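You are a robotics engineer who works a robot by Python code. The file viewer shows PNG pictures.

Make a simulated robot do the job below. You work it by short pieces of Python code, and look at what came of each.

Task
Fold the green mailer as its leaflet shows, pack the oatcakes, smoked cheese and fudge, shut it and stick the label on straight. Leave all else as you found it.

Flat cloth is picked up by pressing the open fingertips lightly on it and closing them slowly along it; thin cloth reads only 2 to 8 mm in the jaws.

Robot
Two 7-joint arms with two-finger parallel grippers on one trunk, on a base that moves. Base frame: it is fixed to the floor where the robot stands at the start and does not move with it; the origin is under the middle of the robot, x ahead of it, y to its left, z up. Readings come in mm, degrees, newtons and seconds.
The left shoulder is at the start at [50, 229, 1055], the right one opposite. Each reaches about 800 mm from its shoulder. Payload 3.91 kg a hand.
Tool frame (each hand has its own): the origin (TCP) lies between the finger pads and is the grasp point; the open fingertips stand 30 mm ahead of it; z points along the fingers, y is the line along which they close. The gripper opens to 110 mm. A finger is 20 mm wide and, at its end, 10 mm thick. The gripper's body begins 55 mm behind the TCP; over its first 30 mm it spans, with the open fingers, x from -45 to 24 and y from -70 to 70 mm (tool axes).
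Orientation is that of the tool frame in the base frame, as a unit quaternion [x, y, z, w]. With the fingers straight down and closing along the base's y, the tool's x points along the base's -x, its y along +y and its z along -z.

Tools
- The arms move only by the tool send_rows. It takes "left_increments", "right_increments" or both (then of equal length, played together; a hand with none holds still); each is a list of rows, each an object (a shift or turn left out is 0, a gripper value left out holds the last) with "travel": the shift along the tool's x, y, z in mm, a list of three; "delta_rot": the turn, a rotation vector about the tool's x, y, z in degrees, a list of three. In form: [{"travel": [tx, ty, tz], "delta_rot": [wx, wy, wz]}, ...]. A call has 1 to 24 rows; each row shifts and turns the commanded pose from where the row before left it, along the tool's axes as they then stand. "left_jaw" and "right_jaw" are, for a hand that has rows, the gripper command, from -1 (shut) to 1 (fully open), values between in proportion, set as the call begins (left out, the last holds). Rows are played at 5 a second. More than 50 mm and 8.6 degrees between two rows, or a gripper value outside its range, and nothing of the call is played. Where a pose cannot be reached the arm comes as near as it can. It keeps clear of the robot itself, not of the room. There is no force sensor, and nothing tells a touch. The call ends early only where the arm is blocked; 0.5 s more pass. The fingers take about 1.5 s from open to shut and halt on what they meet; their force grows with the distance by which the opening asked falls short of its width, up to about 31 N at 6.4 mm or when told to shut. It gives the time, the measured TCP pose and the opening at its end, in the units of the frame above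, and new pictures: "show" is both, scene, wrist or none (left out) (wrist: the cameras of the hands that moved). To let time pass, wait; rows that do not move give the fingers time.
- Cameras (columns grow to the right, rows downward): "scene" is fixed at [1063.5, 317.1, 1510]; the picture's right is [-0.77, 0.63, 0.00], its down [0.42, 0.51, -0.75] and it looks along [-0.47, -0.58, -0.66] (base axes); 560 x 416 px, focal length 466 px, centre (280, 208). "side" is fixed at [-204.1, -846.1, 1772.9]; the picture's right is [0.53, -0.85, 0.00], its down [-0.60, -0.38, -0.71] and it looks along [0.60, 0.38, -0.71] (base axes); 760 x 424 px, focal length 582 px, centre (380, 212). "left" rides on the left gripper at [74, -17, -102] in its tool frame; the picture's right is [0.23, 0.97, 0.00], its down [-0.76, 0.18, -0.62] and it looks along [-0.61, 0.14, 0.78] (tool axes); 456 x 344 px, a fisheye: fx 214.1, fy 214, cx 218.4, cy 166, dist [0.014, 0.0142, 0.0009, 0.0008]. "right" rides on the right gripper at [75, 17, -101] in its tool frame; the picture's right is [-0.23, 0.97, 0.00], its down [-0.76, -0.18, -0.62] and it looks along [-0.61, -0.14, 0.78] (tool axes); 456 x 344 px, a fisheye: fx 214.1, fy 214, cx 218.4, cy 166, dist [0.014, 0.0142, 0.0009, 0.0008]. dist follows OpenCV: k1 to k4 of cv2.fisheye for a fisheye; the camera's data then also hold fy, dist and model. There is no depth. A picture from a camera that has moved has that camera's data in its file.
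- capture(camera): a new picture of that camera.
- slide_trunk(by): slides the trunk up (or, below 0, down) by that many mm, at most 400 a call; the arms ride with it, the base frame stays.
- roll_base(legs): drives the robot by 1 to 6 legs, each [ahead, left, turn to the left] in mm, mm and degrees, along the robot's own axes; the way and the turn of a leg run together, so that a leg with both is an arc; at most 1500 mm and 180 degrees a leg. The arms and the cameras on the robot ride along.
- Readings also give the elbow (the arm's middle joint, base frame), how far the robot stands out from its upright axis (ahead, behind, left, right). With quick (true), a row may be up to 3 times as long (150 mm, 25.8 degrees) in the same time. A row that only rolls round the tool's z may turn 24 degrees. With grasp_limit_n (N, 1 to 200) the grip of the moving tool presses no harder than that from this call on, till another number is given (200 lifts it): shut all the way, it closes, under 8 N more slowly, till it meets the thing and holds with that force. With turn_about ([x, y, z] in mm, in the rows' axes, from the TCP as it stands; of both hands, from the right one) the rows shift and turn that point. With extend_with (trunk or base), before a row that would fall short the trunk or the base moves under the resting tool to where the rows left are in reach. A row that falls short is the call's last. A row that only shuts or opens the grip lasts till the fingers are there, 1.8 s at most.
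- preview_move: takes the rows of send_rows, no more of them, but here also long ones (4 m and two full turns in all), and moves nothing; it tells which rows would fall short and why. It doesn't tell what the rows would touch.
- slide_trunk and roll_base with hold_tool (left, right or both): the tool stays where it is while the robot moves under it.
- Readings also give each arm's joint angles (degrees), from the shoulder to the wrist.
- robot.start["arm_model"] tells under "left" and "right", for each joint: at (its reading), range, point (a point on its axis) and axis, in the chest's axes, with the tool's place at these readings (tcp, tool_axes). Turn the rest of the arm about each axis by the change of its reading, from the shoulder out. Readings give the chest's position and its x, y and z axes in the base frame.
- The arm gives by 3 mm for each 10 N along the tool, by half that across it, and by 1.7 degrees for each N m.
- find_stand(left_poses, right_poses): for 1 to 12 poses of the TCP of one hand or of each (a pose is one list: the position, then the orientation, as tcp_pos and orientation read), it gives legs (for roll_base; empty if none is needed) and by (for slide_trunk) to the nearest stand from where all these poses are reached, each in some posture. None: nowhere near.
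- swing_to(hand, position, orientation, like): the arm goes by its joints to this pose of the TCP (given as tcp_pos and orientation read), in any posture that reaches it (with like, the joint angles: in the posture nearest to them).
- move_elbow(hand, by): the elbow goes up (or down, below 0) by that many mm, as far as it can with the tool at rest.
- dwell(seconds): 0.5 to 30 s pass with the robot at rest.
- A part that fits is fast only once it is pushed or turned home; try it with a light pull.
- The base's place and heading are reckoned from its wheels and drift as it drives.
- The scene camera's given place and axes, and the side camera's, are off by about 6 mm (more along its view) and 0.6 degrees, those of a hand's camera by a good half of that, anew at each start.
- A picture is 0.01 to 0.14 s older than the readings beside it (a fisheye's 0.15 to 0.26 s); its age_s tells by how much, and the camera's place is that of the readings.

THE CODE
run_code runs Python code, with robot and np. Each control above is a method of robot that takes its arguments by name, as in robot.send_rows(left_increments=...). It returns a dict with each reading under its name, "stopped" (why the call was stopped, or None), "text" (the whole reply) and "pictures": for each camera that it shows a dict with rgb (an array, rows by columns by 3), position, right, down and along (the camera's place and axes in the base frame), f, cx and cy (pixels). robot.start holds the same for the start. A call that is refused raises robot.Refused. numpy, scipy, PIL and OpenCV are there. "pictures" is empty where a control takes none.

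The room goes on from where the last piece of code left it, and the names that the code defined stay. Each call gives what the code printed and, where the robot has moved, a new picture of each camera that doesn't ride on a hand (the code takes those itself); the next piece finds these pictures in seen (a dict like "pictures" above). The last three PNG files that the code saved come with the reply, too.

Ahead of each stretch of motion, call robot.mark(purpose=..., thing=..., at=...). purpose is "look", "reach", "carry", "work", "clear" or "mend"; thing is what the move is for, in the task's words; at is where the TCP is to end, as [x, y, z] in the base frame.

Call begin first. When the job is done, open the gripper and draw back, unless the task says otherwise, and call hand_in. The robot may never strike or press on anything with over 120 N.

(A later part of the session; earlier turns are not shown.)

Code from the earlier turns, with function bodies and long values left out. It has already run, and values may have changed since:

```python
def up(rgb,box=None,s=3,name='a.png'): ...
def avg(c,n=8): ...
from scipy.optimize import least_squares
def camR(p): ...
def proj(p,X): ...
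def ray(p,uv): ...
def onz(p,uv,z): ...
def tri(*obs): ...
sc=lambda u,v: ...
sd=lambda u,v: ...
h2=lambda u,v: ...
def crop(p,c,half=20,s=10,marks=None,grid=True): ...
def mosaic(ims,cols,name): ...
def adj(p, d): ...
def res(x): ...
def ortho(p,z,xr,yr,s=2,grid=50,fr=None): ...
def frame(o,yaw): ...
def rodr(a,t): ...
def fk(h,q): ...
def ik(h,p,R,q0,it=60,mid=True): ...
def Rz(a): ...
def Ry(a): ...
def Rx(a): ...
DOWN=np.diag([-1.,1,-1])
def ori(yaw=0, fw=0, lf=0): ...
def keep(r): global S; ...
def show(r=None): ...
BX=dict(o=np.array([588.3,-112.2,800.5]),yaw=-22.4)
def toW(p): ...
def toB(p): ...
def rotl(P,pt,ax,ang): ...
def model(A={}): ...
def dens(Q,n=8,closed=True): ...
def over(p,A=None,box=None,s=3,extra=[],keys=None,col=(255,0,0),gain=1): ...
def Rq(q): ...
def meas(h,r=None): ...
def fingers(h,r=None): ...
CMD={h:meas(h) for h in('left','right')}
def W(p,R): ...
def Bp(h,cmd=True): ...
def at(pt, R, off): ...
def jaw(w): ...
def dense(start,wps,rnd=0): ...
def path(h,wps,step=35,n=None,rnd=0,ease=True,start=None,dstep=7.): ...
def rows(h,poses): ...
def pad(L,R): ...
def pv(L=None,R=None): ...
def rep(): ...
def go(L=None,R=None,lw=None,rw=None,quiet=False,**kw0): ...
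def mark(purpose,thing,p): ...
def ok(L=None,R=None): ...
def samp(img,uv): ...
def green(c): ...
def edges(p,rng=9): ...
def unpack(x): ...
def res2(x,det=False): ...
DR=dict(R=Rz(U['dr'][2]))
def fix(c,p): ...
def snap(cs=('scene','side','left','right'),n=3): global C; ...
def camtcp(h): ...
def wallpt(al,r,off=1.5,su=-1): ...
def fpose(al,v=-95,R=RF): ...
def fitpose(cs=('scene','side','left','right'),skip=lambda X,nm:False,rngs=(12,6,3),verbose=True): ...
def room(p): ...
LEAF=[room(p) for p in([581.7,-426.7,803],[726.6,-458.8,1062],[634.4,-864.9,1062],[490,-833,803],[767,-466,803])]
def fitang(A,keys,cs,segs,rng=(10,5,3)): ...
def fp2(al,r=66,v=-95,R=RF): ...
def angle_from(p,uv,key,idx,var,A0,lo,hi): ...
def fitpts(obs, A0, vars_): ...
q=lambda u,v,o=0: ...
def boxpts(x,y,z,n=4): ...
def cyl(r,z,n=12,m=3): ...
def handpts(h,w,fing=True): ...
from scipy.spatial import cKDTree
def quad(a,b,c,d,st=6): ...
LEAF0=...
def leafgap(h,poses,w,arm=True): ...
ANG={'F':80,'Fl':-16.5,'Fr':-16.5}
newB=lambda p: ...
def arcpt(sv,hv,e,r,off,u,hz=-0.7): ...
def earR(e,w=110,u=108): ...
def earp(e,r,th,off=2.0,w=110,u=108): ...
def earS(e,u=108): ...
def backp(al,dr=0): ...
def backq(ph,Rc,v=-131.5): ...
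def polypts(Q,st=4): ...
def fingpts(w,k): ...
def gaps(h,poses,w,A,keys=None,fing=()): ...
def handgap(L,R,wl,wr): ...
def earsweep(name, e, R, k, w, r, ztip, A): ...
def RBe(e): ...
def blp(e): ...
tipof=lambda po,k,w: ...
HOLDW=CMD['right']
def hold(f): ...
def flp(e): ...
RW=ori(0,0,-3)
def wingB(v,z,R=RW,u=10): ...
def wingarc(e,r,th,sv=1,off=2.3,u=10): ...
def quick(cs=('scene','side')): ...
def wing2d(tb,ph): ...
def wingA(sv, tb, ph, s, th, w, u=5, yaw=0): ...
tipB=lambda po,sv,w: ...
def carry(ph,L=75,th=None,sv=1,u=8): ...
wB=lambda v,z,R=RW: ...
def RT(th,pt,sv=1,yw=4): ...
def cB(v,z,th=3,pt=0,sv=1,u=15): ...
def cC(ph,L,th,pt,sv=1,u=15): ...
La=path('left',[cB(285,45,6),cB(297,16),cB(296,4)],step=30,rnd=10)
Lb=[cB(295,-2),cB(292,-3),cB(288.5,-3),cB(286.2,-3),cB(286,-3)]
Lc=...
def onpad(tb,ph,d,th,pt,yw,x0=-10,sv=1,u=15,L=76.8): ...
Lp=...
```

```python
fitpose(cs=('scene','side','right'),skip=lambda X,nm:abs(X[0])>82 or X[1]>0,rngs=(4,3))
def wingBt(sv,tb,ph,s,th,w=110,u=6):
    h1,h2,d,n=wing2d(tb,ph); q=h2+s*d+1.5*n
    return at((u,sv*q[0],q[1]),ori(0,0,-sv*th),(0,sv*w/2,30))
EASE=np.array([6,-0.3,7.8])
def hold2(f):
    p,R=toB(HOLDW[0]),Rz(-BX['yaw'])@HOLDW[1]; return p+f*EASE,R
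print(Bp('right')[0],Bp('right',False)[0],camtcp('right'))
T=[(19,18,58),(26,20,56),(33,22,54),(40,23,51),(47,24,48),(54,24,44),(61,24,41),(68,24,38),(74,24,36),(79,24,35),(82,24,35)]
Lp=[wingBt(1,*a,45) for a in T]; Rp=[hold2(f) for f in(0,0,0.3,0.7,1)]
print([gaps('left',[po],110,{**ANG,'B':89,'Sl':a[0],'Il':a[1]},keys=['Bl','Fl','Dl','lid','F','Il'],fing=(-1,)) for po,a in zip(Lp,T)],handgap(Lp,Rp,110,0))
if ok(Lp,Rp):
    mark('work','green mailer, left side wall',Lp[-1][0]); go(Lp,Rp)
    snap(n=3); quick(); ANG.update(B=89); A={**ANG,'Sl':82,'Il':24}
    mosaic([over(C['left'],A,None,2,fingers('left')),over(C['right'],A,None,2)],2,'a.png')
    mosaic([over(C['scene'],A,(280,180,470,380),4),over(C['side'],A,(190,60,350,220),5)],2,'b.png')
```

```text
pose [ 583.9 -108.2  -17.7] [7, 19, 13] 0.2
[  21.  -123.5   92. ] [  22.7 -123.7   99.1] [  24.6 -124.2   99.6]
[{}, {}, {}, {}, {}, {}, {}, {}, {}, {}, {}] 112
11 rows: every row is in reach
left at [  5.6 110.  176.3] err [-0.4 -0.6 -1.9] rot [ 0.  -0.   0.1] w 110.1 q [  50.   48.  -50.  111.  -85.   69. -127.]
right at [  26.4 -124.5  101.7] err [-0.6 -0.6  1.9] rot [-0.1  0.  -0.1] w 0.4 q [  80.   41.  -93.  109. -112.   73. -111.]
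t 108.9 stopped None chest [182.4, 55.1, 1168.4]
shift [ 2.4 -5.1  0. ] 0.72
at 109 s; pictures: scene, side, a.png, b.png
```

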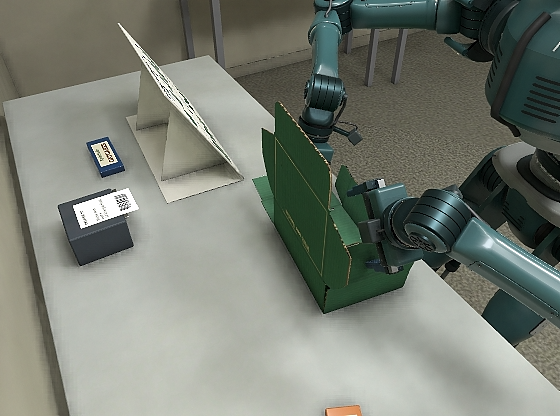

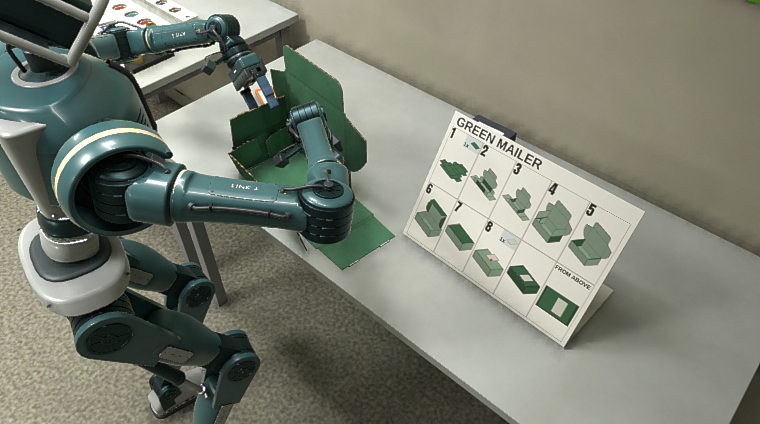

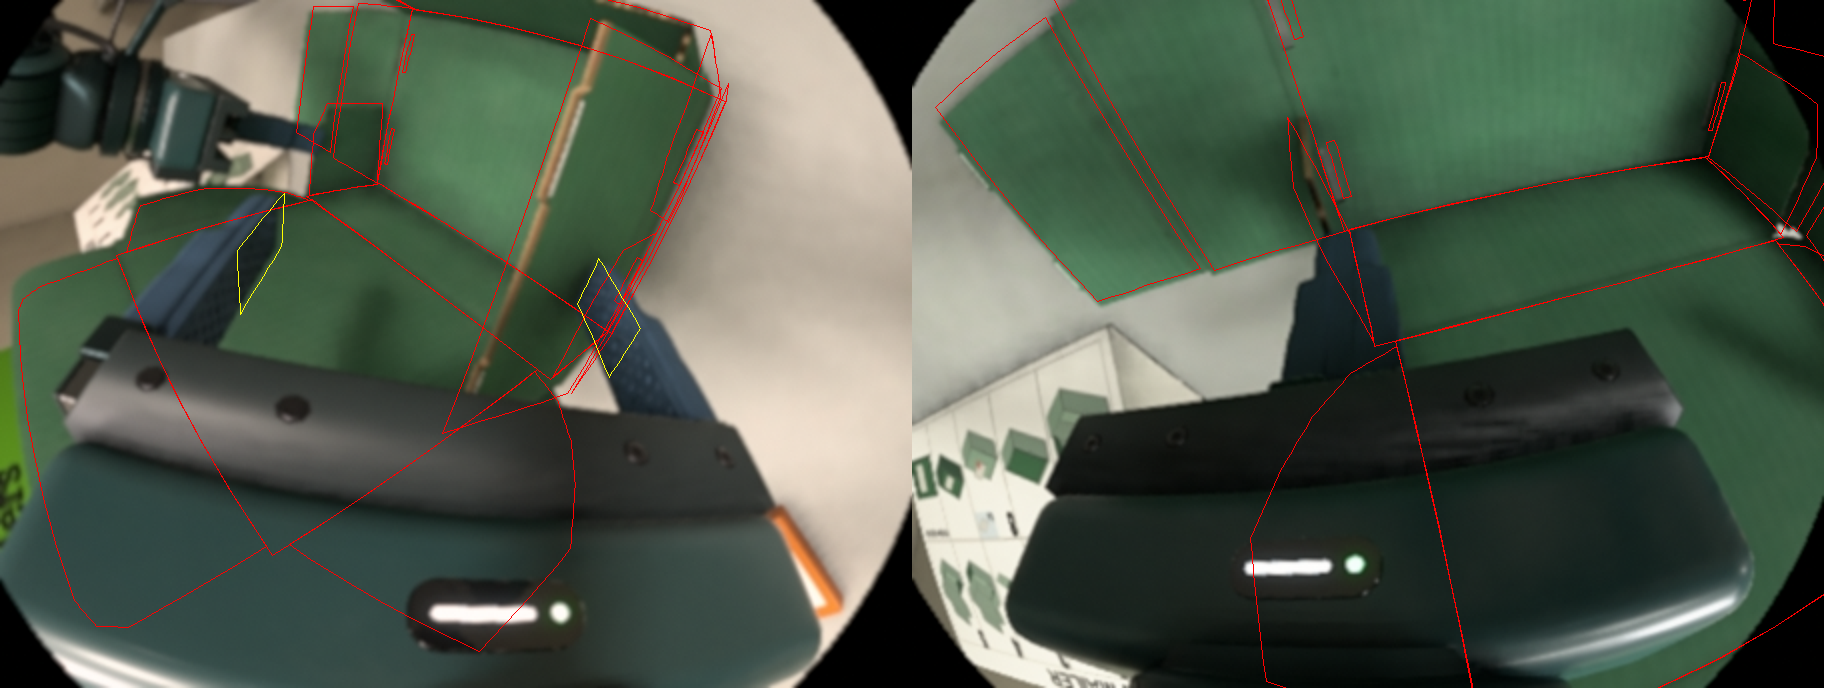

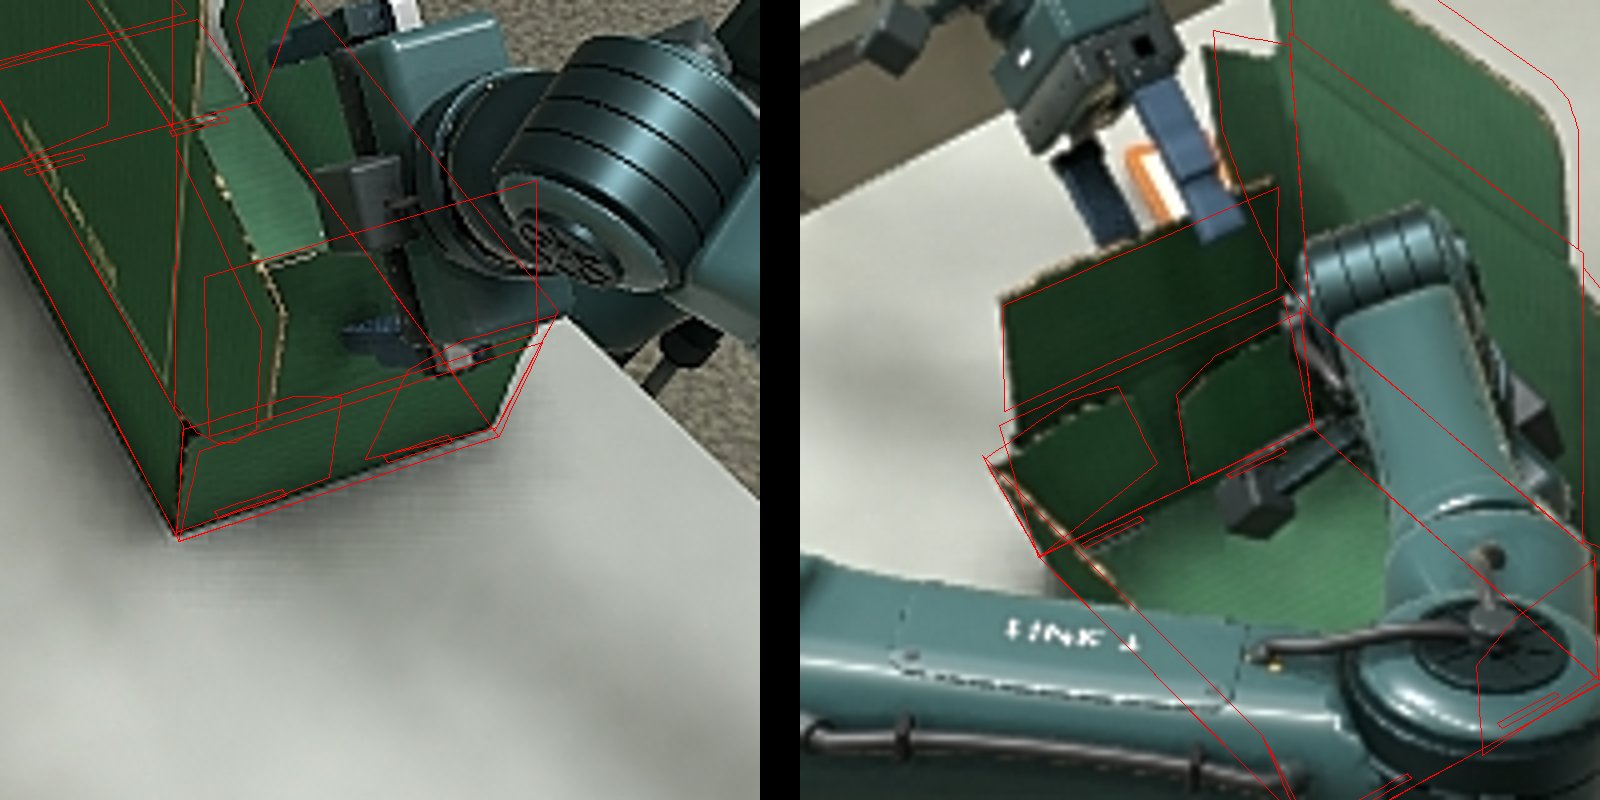

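```python
def edgepts(p,a,b,n,rng=6,st=9):
    a,b,n=[np.asarray(k,float) for k in(a,b,n)]; out=[]; H_,W_=p['rgb'].shape[:2]
    for X in np.linspace(a,b,max(2,int(np.linalg.norm(b-a)/st))):
        u0=proj(p,toW(X));u1=proj(p,toW(X+n));t=proj(p,toW(X+(b-a)/np.linalg.norm(b-a)))-u0; t/=np.linalg.norm(t); nn=np.array([-t[1],t[0]]); k=nn@(u1-u0); nn*=np.sign(k); L=max(3,abs(k)*rng)+2.5
        if not(L<u0[0]<W_-L and L<u0[1]<H_-L): continue
        s_=np.arange(-L,L,0.25); c=samp(p['rgb'],u0+s_[:,None]*nn); g=green(c)/(c.mean(1)+1)
        if not(g[:4].mean()>0.22 and (c[:4,1]-c[:4,2]).mean()>12 and g[-4:].mean()<0.1 and c[-4:].mean()>70): continue
        ch=c[:,0]; d=np.convolve(np.gradient(ch),np.ones(3)/3,'same'); k=np.argmax(d[2:-2])+2
        w_=np.clip(d[k-2:k+3],0,None); out.append((X,u0+(s_[k-2:k+3]@w_/w_.sum())*nn,nn))
    return out
def fit2(segs,rngs=(8,4),wt={'scene':1,'side':1,'left':.4,'right':.4}):
    o0,y0=BX['o'].copy(),BX['yaw']
    for rng in rngs:
        E=[(c,edgepts(C[c],a,b,n,rng)) for c,a,b,n in segs]
        def f(x): return np.concatenate([wt[c]*((proj(C[c],np.array([a[0] for a in e])@Rz(x[2]).T+np.r_[x[:2],BX['o'][2]])-np.array([a[1] for a in e]))*np.array([a[2] for a in e])).sum(1) for c,e in E if e])
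        s=least_squares(f,np.r_[BX['o'][:2],BX['yaw']],loss='cauchy',f_scale=0.6); BX['o']=np.r_[s.x[:2],BX['o'][2]];BX['yaw']=s.x[2]
    print('pose',s.x,'moved',(BX['o']-o0)@Rz(y0),round(BX['yaw']-y0,2),[len(e) for c,e in E],round(np.median(np.abs(s.fun)),2))
S_BACK=[('scene',(82.9,-115,-1.6),(82.9,115,-1.6),(1,0,0))]
S_LEFT=[('scene',(-75,127.4,-1.6),(75,127.4,-1.6),(0,1,0))]
S_RW=[(c,a,b,n) for c in('side','right') for a,b,n in[((77.8,-216,0),(75.6,-283,0),(1,0,0)),((82,-150,0),(82,-200,0),(1,0,0)),((-22,-288,-1.5*(c=='side')),(22,-288,-1.5*(c=='side')),(0,-1,0)),((-77.8,-216,-1.5*(c=='side')),(-75.6,-283,-1.5*(c=='side')),(-1,0,0))]]
BX['o']=BX['o']+Rz(BX['yaw'])@[2,-4.5,0]
fit2(S_BACK+S_LEFT+S_RW); rep()
ANG.update(B=90.5,Br=91); A={**ANG,'Sl':84,'Il':18}
mosaic([over(C['left'],A,None,2,fingers('left')),over(C['right'],A,None,2)],2,'a.png')
```

```text
pose [ 583.5 -114.4  -16.8] moved [-0.5 -1.5  0. ] 0.85 [25, 16, 7, 5, 4, 7, 7, 5, 4, 7] 0.21
left at [  5.8 115.9 176.3] err [-0.4 -0.5 -1.9] rot [ 0.  -0.   0.1] w 110.1 q [  50.   48.  -50.  111.  -85.   69. -127.]
right at [  23.1 -118.8  101.7] err [-0.6 -0.6  1.9] rot [-0.1  0.  -0.1] w 0.4 q [  80.   41.  -93.  109. -112.   73. -111.]
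t 108.9 stopped None chest [182.4, 55.1, 1168.4]
at 109 s; pictures: a.png
```

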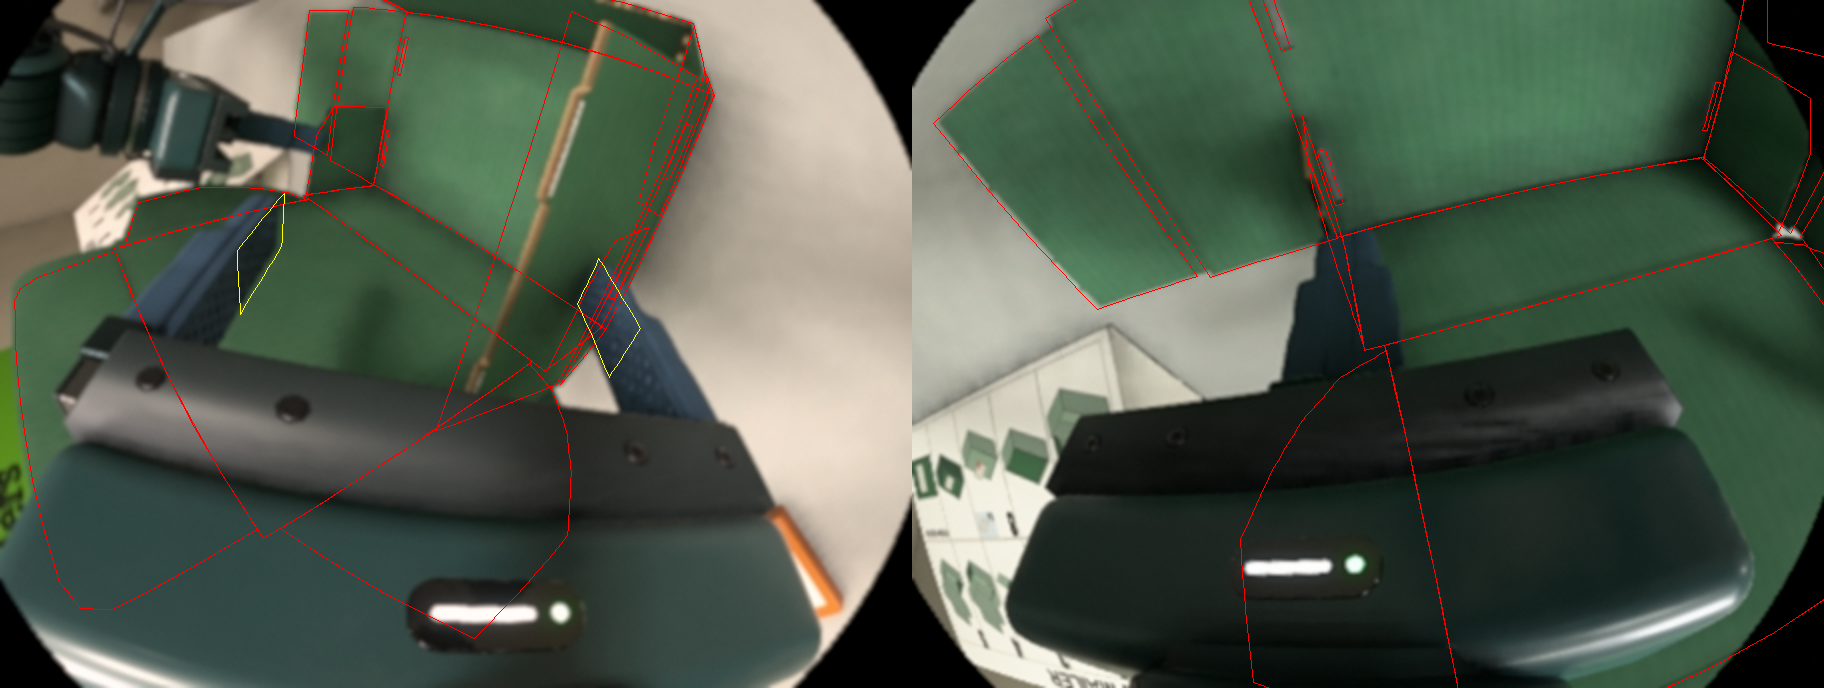

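```python
T=[(85,18,39,46),(89,22,42,47),(90,30,43,48),(90,38,43,49),(90,46,43,50),(90,53,43,50)]
Lp=[wingBt(1,a,b,s_,th) for a,b,s_,th in T]
Lq=[wingBt(1,90,54,42,50,w) for w in(88,68,50,34,20,16,16)]
if ok(Lp+Lq):
    mark('work','green mailer, left inner wall',Lq[-1][0]); go(Lp)
    snap(n=3); fit2(S_BACK+S_LEFT+S_RW); A={**ANG,'Sl':90,'Il':53}
    mosaic([over(C['left'],A,None,2,fingers('left')),over(C['side'],A,(190,60,350,220),4.3)],2,'a.png')
```

```text
13 rows: every row is in reach
left at [  5.3  77.3 173.9] err [-0.7  0.2  1.3] rot [-0.2 -0.2  0.2] w 109.6 q [  48.   44.  -51.  111.  -88.   64. -125.]
right at [  23.6 -119.1  101.4] err [-0.1 -0.9  1.6] rot [-0.1 -0.1 -0.1] w 0.4 q [  80.   41.  -93.  109. -112.   73. -111.]
t 110.5 stopped None chest [182.3, 55.1, 1168.5]
pose [ 579.4 -127.1  -16.7] moved [ -0.2 -13.4   0. ] 0.14 [25, 16, 7, 5, 4, 7, 7, 5, 4, 7] 0.13
at 111 s; pictures: scene, side, a.png
```

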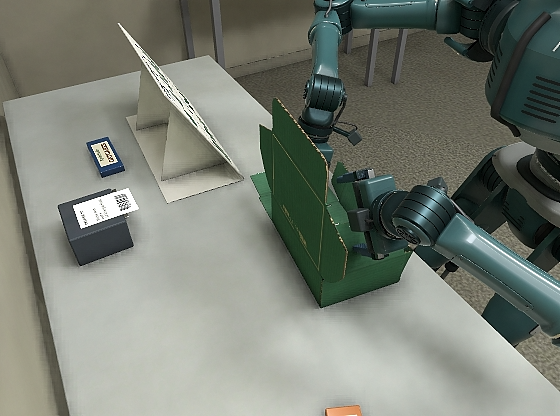

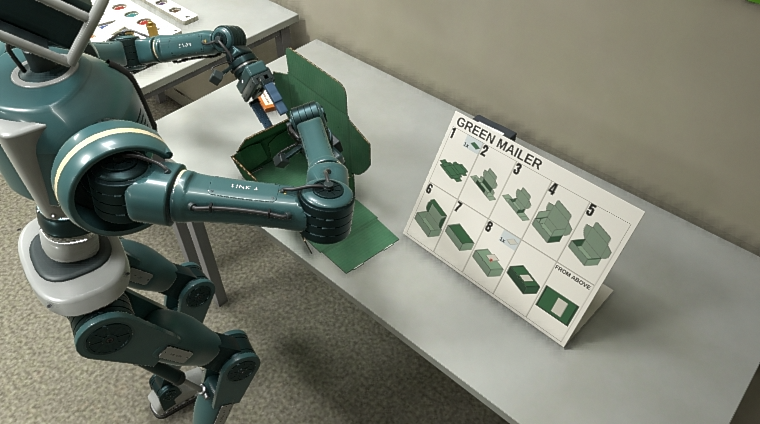

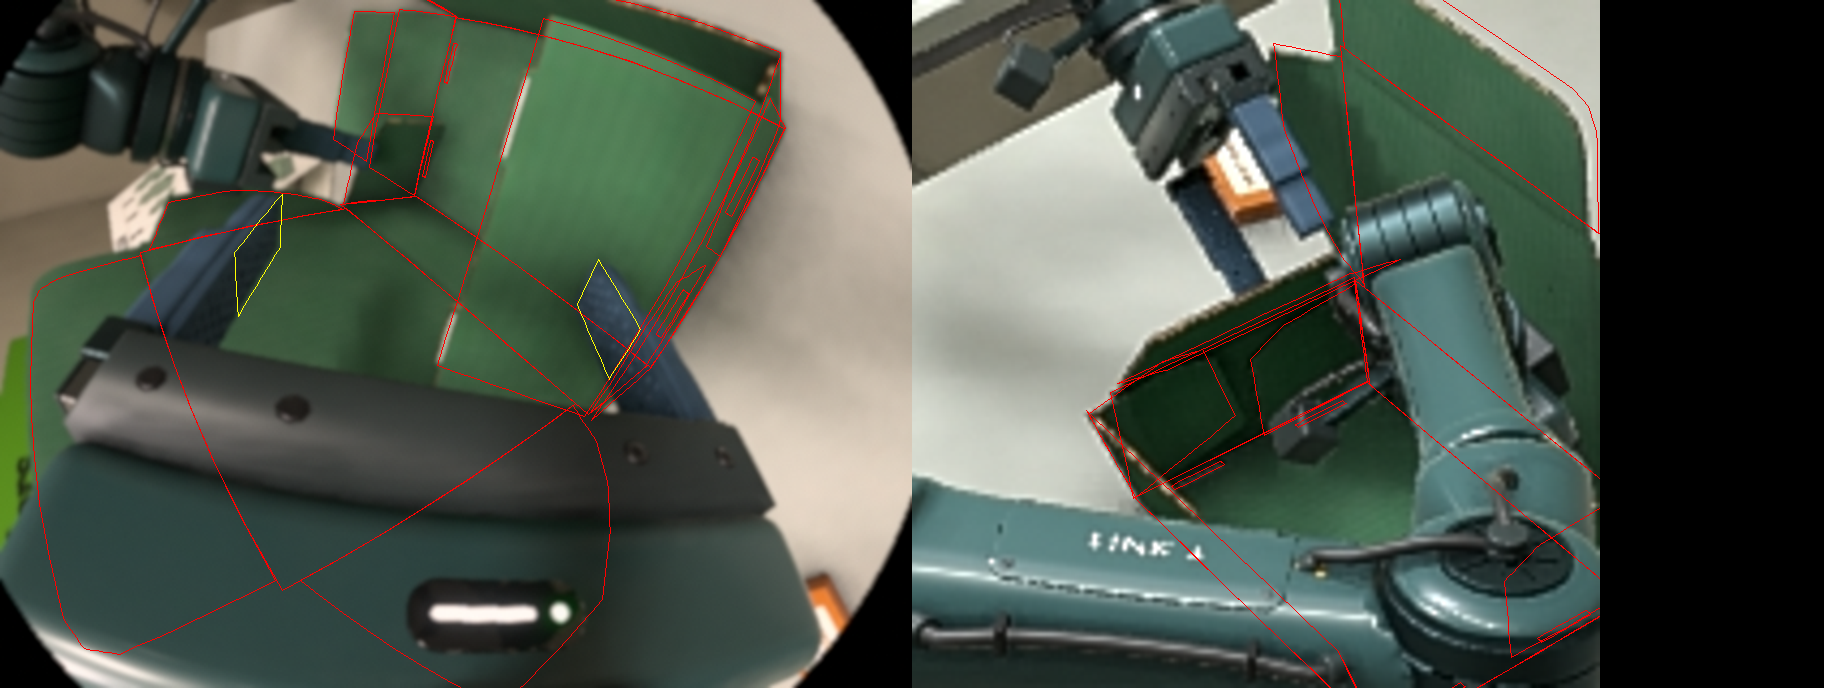

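```python
ANG.update(Br=104)
T_=cKDTree(toB(LEAF0@DR['R'].T+DR['t'])); print('wing to stand',T_.query(polypts(model(ANG)['Ir']))[0].min(),toB(LEAF)[0])
snap(n=4); rep()
mosaic([over(C['right'],ANG,(150,30,290,150),6,gain=1.8),over(C['right'],None,(150,30,290,150),6,gain=1.8)],2,'a.png')
```

```text
wing to stand 18.375956029272995 [  94.1 -280.7    0.7]
left at [  5.7  90.7 173.9] err [-0.7  0.2  1.3] rot [-0.2 -0.2  0.2] w 109.6 q [  48.   44.  -51.  111.  -88.   64. -125.]
right at [  23.5 -105.7  101.4] err [-0.1 -0.9  1.6] rot [-0.1 -0.1 -0.1] w 0.4 q [  80.   41.  -93.  109. -112.   73. -111.]
t 110.5 stopped None chest [182.3, 55.1, 1168.5]
at 111 s; pictures: a.png
```

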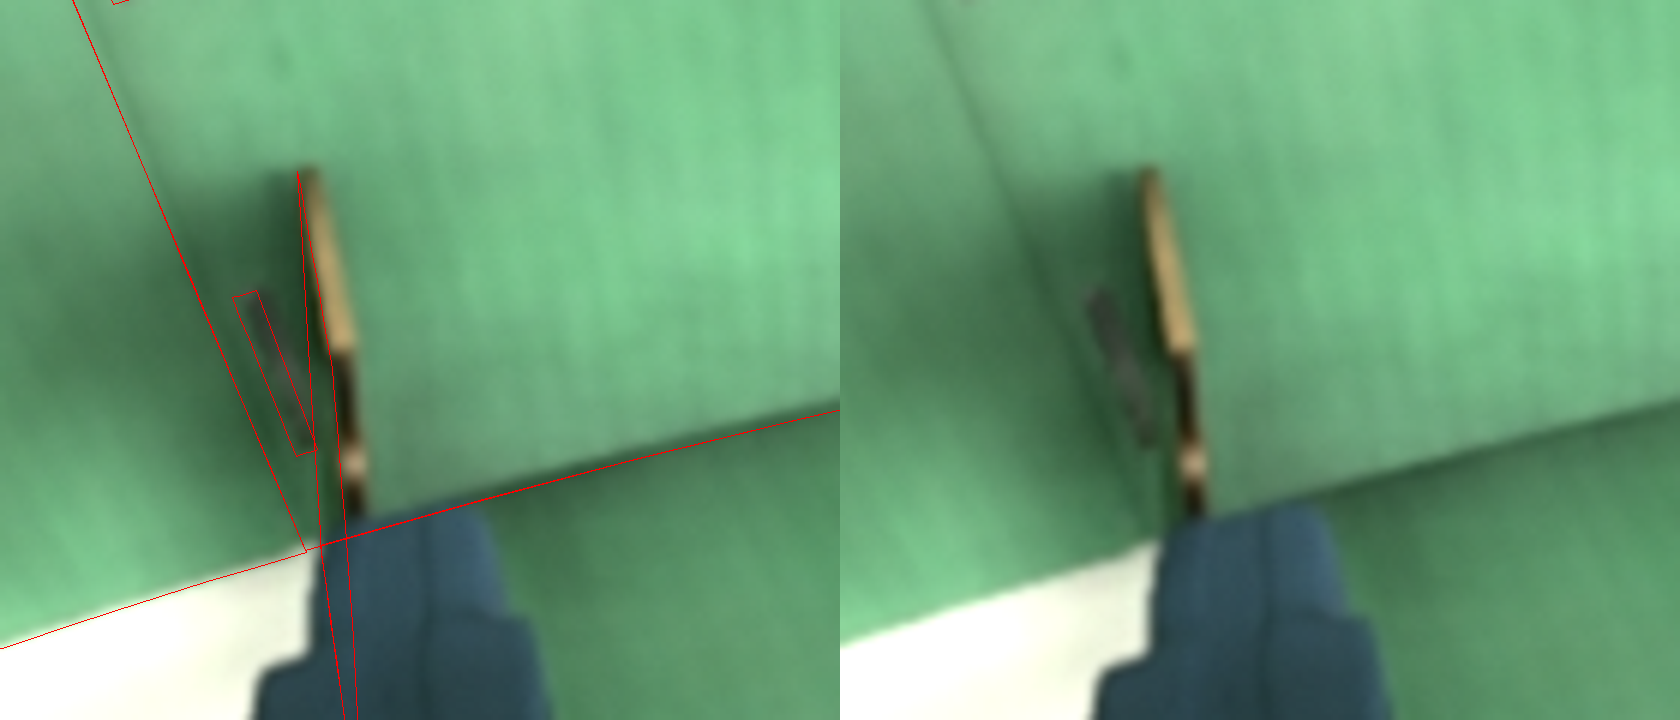

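```python
ANG.update(Br=105)
pR,RR=Bp('right'); PRESS=W(pR+[-1.5,-0.3,-7.2],RR); EASED=CMD['right']
def hold3(f): return toB(PRESS[0]*(1-f)+EASED[0]*f),Rz(-BX['yaw'])@PRESS[1]
Lp=[Bp('left')]*2+[wingBt(1,90,b,s_,50) for b,s_ in[(44,38),(50,41),(55,42)]]
Lq=[wingBt(1,90,55,42,50,w) for w in(88,68,50,34,20,16,16)]
go(Lp,[hold3(0.5),hold3(0)]); go(Lq,lw=16)
snap(n=3); fit2(S_BACK+S_LEFT+S_RW); A={**ANG,'Sl':90,'Il':55}
mosaic([over(C['left'],A,None,2,fingers('left')),over(C['side'],A,(190,60,350,220),4.3)],2,'a.png')
```

```text
left at [  5.3  78.1 170.8] err [-0.7  1.2  0. ] rot [0.6 0.2 0. ] w 110.1 q [  49.   42.  -52.  110.  -90.   64. -123.]
right at [  23.8 -104.1   98.8] err [1.6 1.  6.2] rot [-0.3 -0.7 -0.2] w 0.4 q [  80.   41.  -93.  109. -113.   72. -111.]
t 112.0 stopped None chest [181.7, 57.0, 1167.9]
left at [  5.7 106.4 137.6] err [-0.3 -0.7  2.8] rot [-0.5 -0.1  0.2] w 15.5 q [  43.   46.  -51.  109.  -88.   61. -131.]
right at [  23.7 -104.    98.8] err [1.6 1.1 6.2] rot [ 0.  -0.6 -0. ] w 0.4 q [  80.   41.  -93.  109. -113.   72. -111.]
t 113.7 stopped None chest [181.4, 56.5, 1168.0]
pose [ 577.6 -129.5  -16.3] moved [-1.1 -2.7  0. ] 0.43 [25, 15, 7, 5, 4, 7, 7, 5, 4, 6] 0.21
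at 114 s; pictures: scene, side, a.png
```

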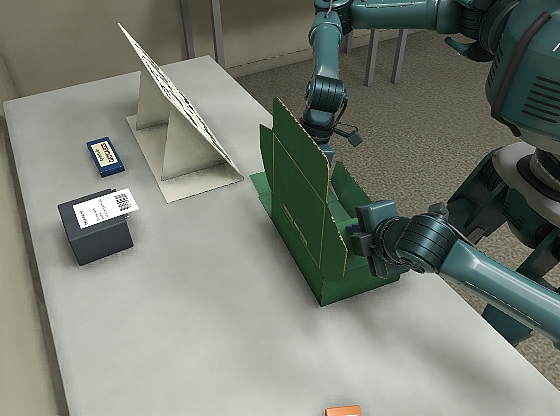

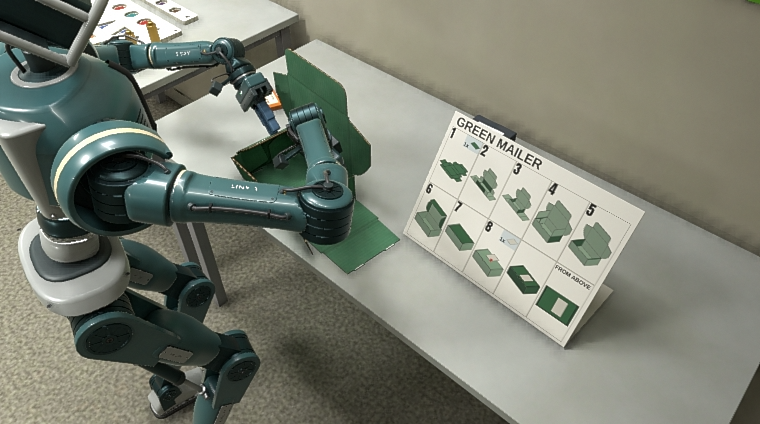

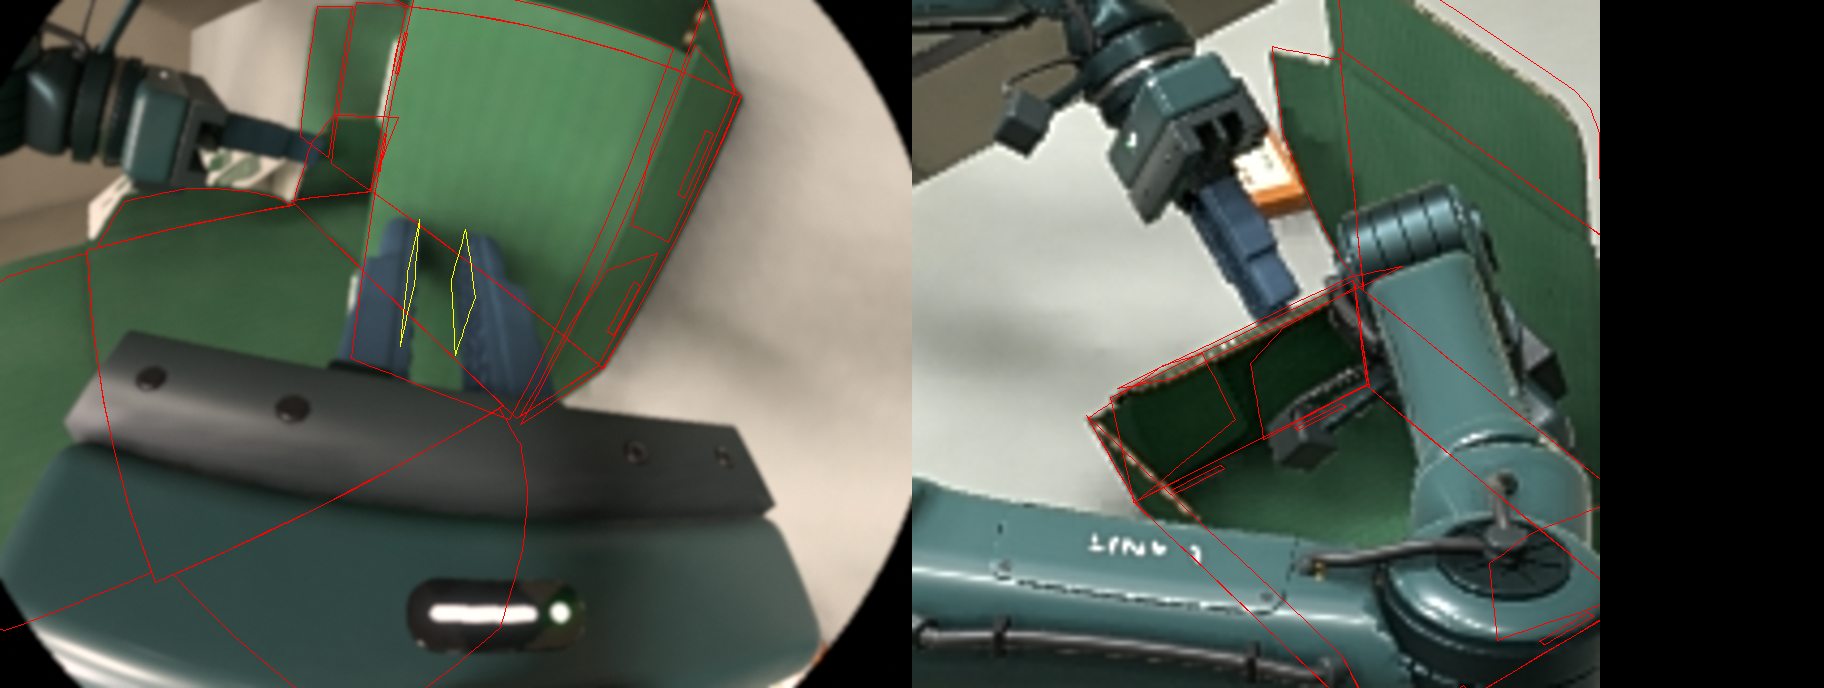

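```python
from scipy.optimize import brentq
def rollp(sv,ph,th,w,vb=131.,u=5):
    f=lambda s_:sv*tipB(wingA(sv,90,ph,s_,th,w,u),sv,w)[1]-vb
    s_=brentq(f,20,75) if f(20)*f(75)<0 else 60
    s_=min(s_,60); return wingA(sv,90,ph,s_,th,w,u),round(s_,1)
La=[wingA(1,90,56,s_,th,16) for s_,th in[(57,45),(57,39),(57,34)]]
Lb=[wingA(1,90,57,56,33,w) for w in(36,54,68,70)]
Lc=[rollp(1,ph,th,70) for ph,th in[(62,34),(69,34),(77,32),(85,28),(93,23),(100,17)]]
for po in La: print(po[0],tipB(po,1,16),tipB(po,-1,16))
print(tipB(Lb[-1],1,70))
for po,s_ in Lc: print(s_,tipB(po,1,70),tipB(po,-1,70))
Lc=[a[0] for a in Lc]
if ok(La+Lb+Lc):
    mark('work','green mailer, left inner wall',Lc[-1][0]); go(La,quiet=True); go(Lb+Lc,[hold3(0)]*5+[hold3(f) for f in(.4,.8,1)],lw=70)
    snap(n=3); fit2(S_BACK+S_LEFT+S_RW); A={**ANG,'Sl':90,'Il':100}
    mosaic([over(C['left'],A,None,2,fingers('left')),over(C['scene'],A,(280,180,450,340),4.3)],2,'a.png')
```

```text
[  5.  103.1 132.6] [  5.   87.6 105.7] [  5.   76.2 117. ]
[  5.  101.3 135.3] [  5.   88.7 106.9] [  5.   76.2 117. ]
[  5.  107.9 131.8] [  5.   97.8 102.5] [  5.   84.5 111.4]
[  5.  143.6  72.1]
56.7 [  5.  131.   72.5] [  5.   73.  111.7]
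53.1 [  5.  131.   64.8] [  5.   73.  103.9]
51.6 [  5.  131.   59.2] [ 5.  71.6 96.3]
52.4 [  5.  131.   56.1] [ 5.  69.2 88.9]
54.4 [  5.  131.   53.8] [ 5.  66.6 81.2]
57.2 [  5.  131.   53.3] [ 5.  64.1 73.7]
13 rows: every row is in reach
left at [  6.  106.3  95.8] err [ 1.  -0.   3.6] rot [-0.4 -0.1  0.2] w 69.5 q [  58.   35.  -66.  106. -108.   84. -111.]
right at [  22.5 -102.   100.7] err [-1.4  0.3  0.9] rot [-0.1  0.  -0.1] w 0.4 q [  80.   41.  -93.  109. -112.   73. -111.]
t 117.3 stopped None chest [181.9, 56.5, 1168.0]
pose [ 576.9 -129.5  -16. ] moved [-0.7 -0.2  0. ] 0.27 [25, 16, 7, 5, 4, 7, 7, 5, 4, 6] 0.18
at 117 s; pictures: scene, side, a.png
```

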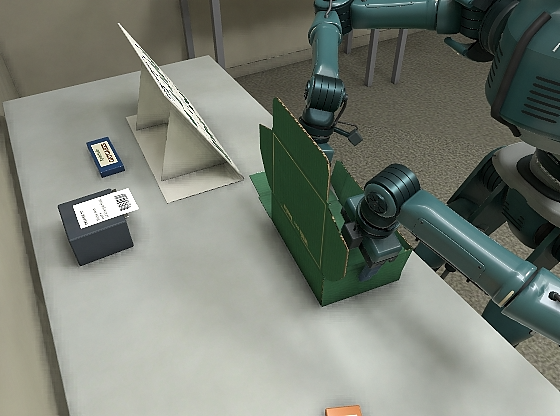

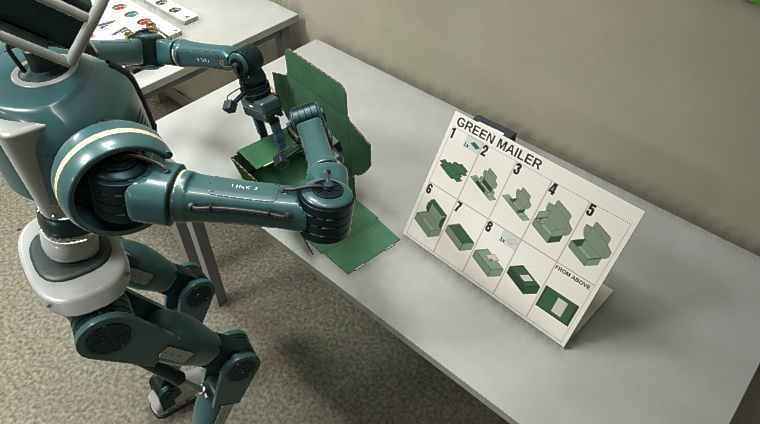

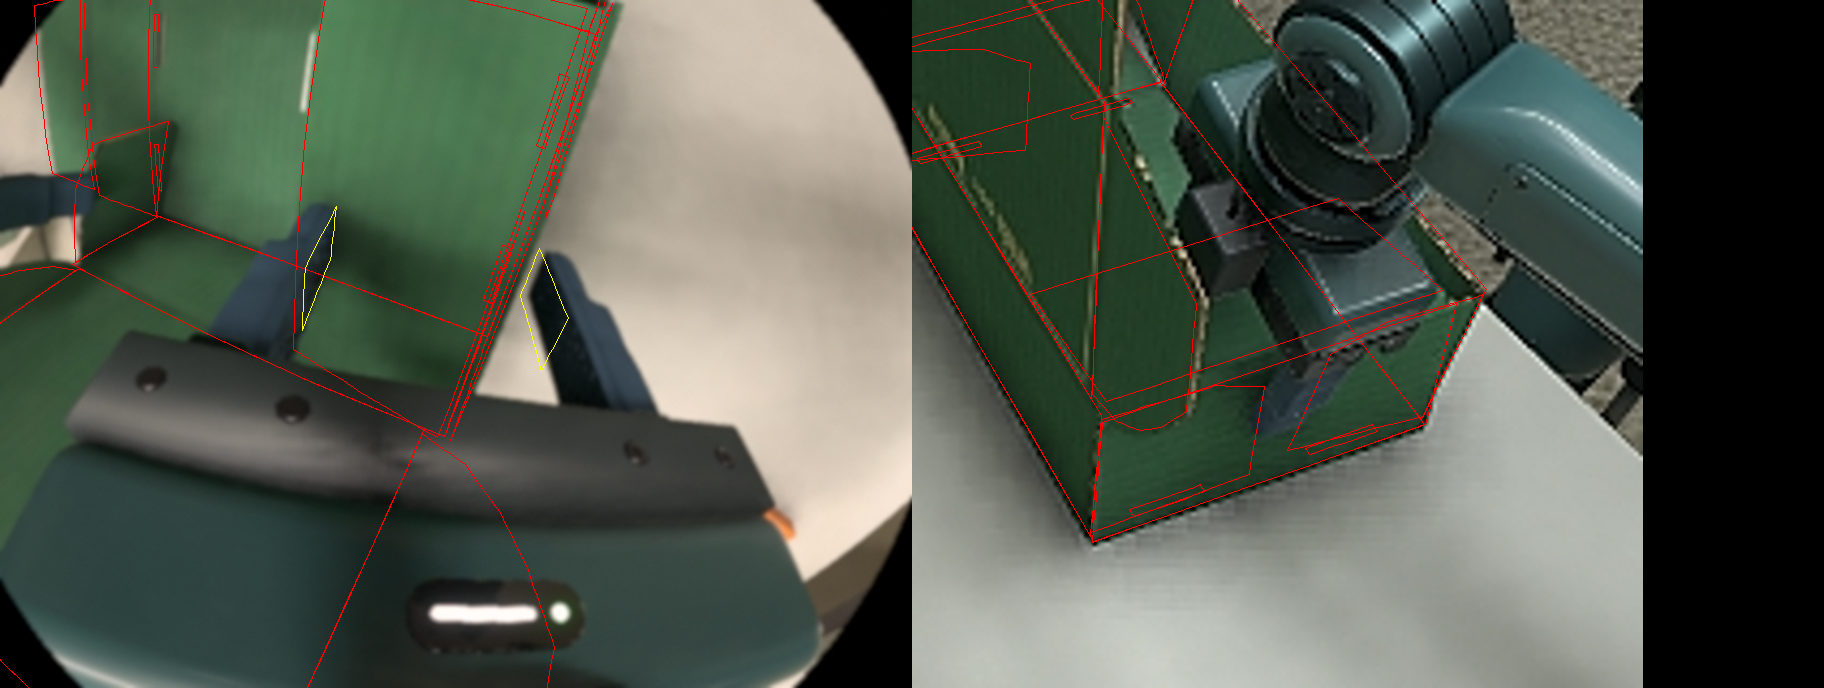

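```python
print(ANG, BX, DR)
rep()
snap()
print(C.keys())
```

```text
{'F': 77, 'Fl': 86, 'Fr': -16.5, 'Br': 105, 'B': 90.5, 'lid': -2, 'Bl': 91} {'o': array([ 576.9, -129.5,  802.3]), 'yaw': np.float64(-15.989052329524123)} {'R': array([[ 1., -0.,  0.],
       [ 0.,  1.,  0.],
       [ 0.,  0.,  1.]]), 't': array([ 1.6, -4.1,  0. ])}
left at [  7.1 106.5  95.8] err [ 1.  -0.   3.6] rot [-0.4 -0.1  0.2] w 69.5 q [  58.   35.  -66.  106. -108.   84. -111.]
right at [  22.7 -101.9  100.7] err [-1.4  0.3  0.9] rot [-0.1  0.  -0.1] w 0.4 q [  80.   41.  -93.  109. -112.   73. -111.]
t 117.3 stopped None chest [181.9, 56.5, 1168.0]
dict_keys(['scene', 'side', 'left', 'right'])
at 117 s; pictures: none, as the robot has not moved
```

```python
ANG.update({'Sl':90,'Il':100})
def show4(A=None,name='s4.png',gain=1):
    ims=[]
    for c in('scene','side'):
        uv=proj(C[c],toW((0,0,50))); b=(int(uv[0]-110),int(uv[1]-90),int(uv[0]+110),int(uv[1]+76))
        ims.append(over(C[c],A,b,4.1,gain=gain))
    for c in('left','right'):
        if c in C: ims.append(over(C[c],A,None,2,gain=gain))
    mosaic(ims,2,name)
show4(None,'a.png'); show4(ANG,'b.png')
for ph,th,w in[(100,17,70),(108,9,65),(116,2,60),(123,0,57),(130,0,53),(145,0,43),(160,0,30),(170,0,20)]:
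    for vb in(131,128):
        try:
            po,s=rollp(1,ph,th,w,vb); print(ph,th,w,vb,po[0],s,'tipB',tipB(po,1,w))
        except Exception as e: print(e)
```

```text
100 17 70 131 [  5.  106.3  92.2] 57.2 tipB [  5.  131.   53.3]
100 17 70 128 [  5.  103.5  91.7] 60 tipB [  5.  128.2  52.8]
108 9 65 131 [  5.  103.6  90.5] 55.8 tipB [  5.  131.   55.8]
108 9 65 128 [  5.  100.6  89.6] 59.0 tipB [  5.  128.   54.8]
116 2 60 131 [  5.  102.1  88.1] 53.9 tipB [  5.  131.   57.1]
116 2 60 128 [ 5.  99.1 86.6] 57.2 tipB [  5.  128.   55.6]
123 0 57 131 [  5.  102.5  83. ] 53.8 tipB [  5. 131.  53.]
123 0 57 128 [ 5.  99.5 81.1] 57.3 tipB [  5.  128.   51.1]
130 0 53 131 [  5.  104.5  77.6] 53.2 tipB [  5.  131.   47.6]
130 0 53 128 [  5.  101.5  75.1] 57.1 tipB [  5.  128.   45.1]
145 0 43 131 [  5.  109.5  67.6] 52.6 tipB [  5.  131.   37.6]
145 0 43 128 [  5.  106.5  63.3] 57.8 tipB [  5.  128.   33.3]
160 0 30 131 [  5.  116.   63.4] 49.1 tipB [  5.  131.   33.4]
160 0 30 128 [  5.  113.   55.1] 57.9 tipB [  5.  128.   25.1]
170 0 20 131 [  5. 121.  71.] 38.3 tipB [  5. 131.  41.]
170 0 20 128 [  5.  118.   53.9] 55.6 tipB [  5.  128.   23.9]
at 117 s; pictures: a.png, b.png
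```

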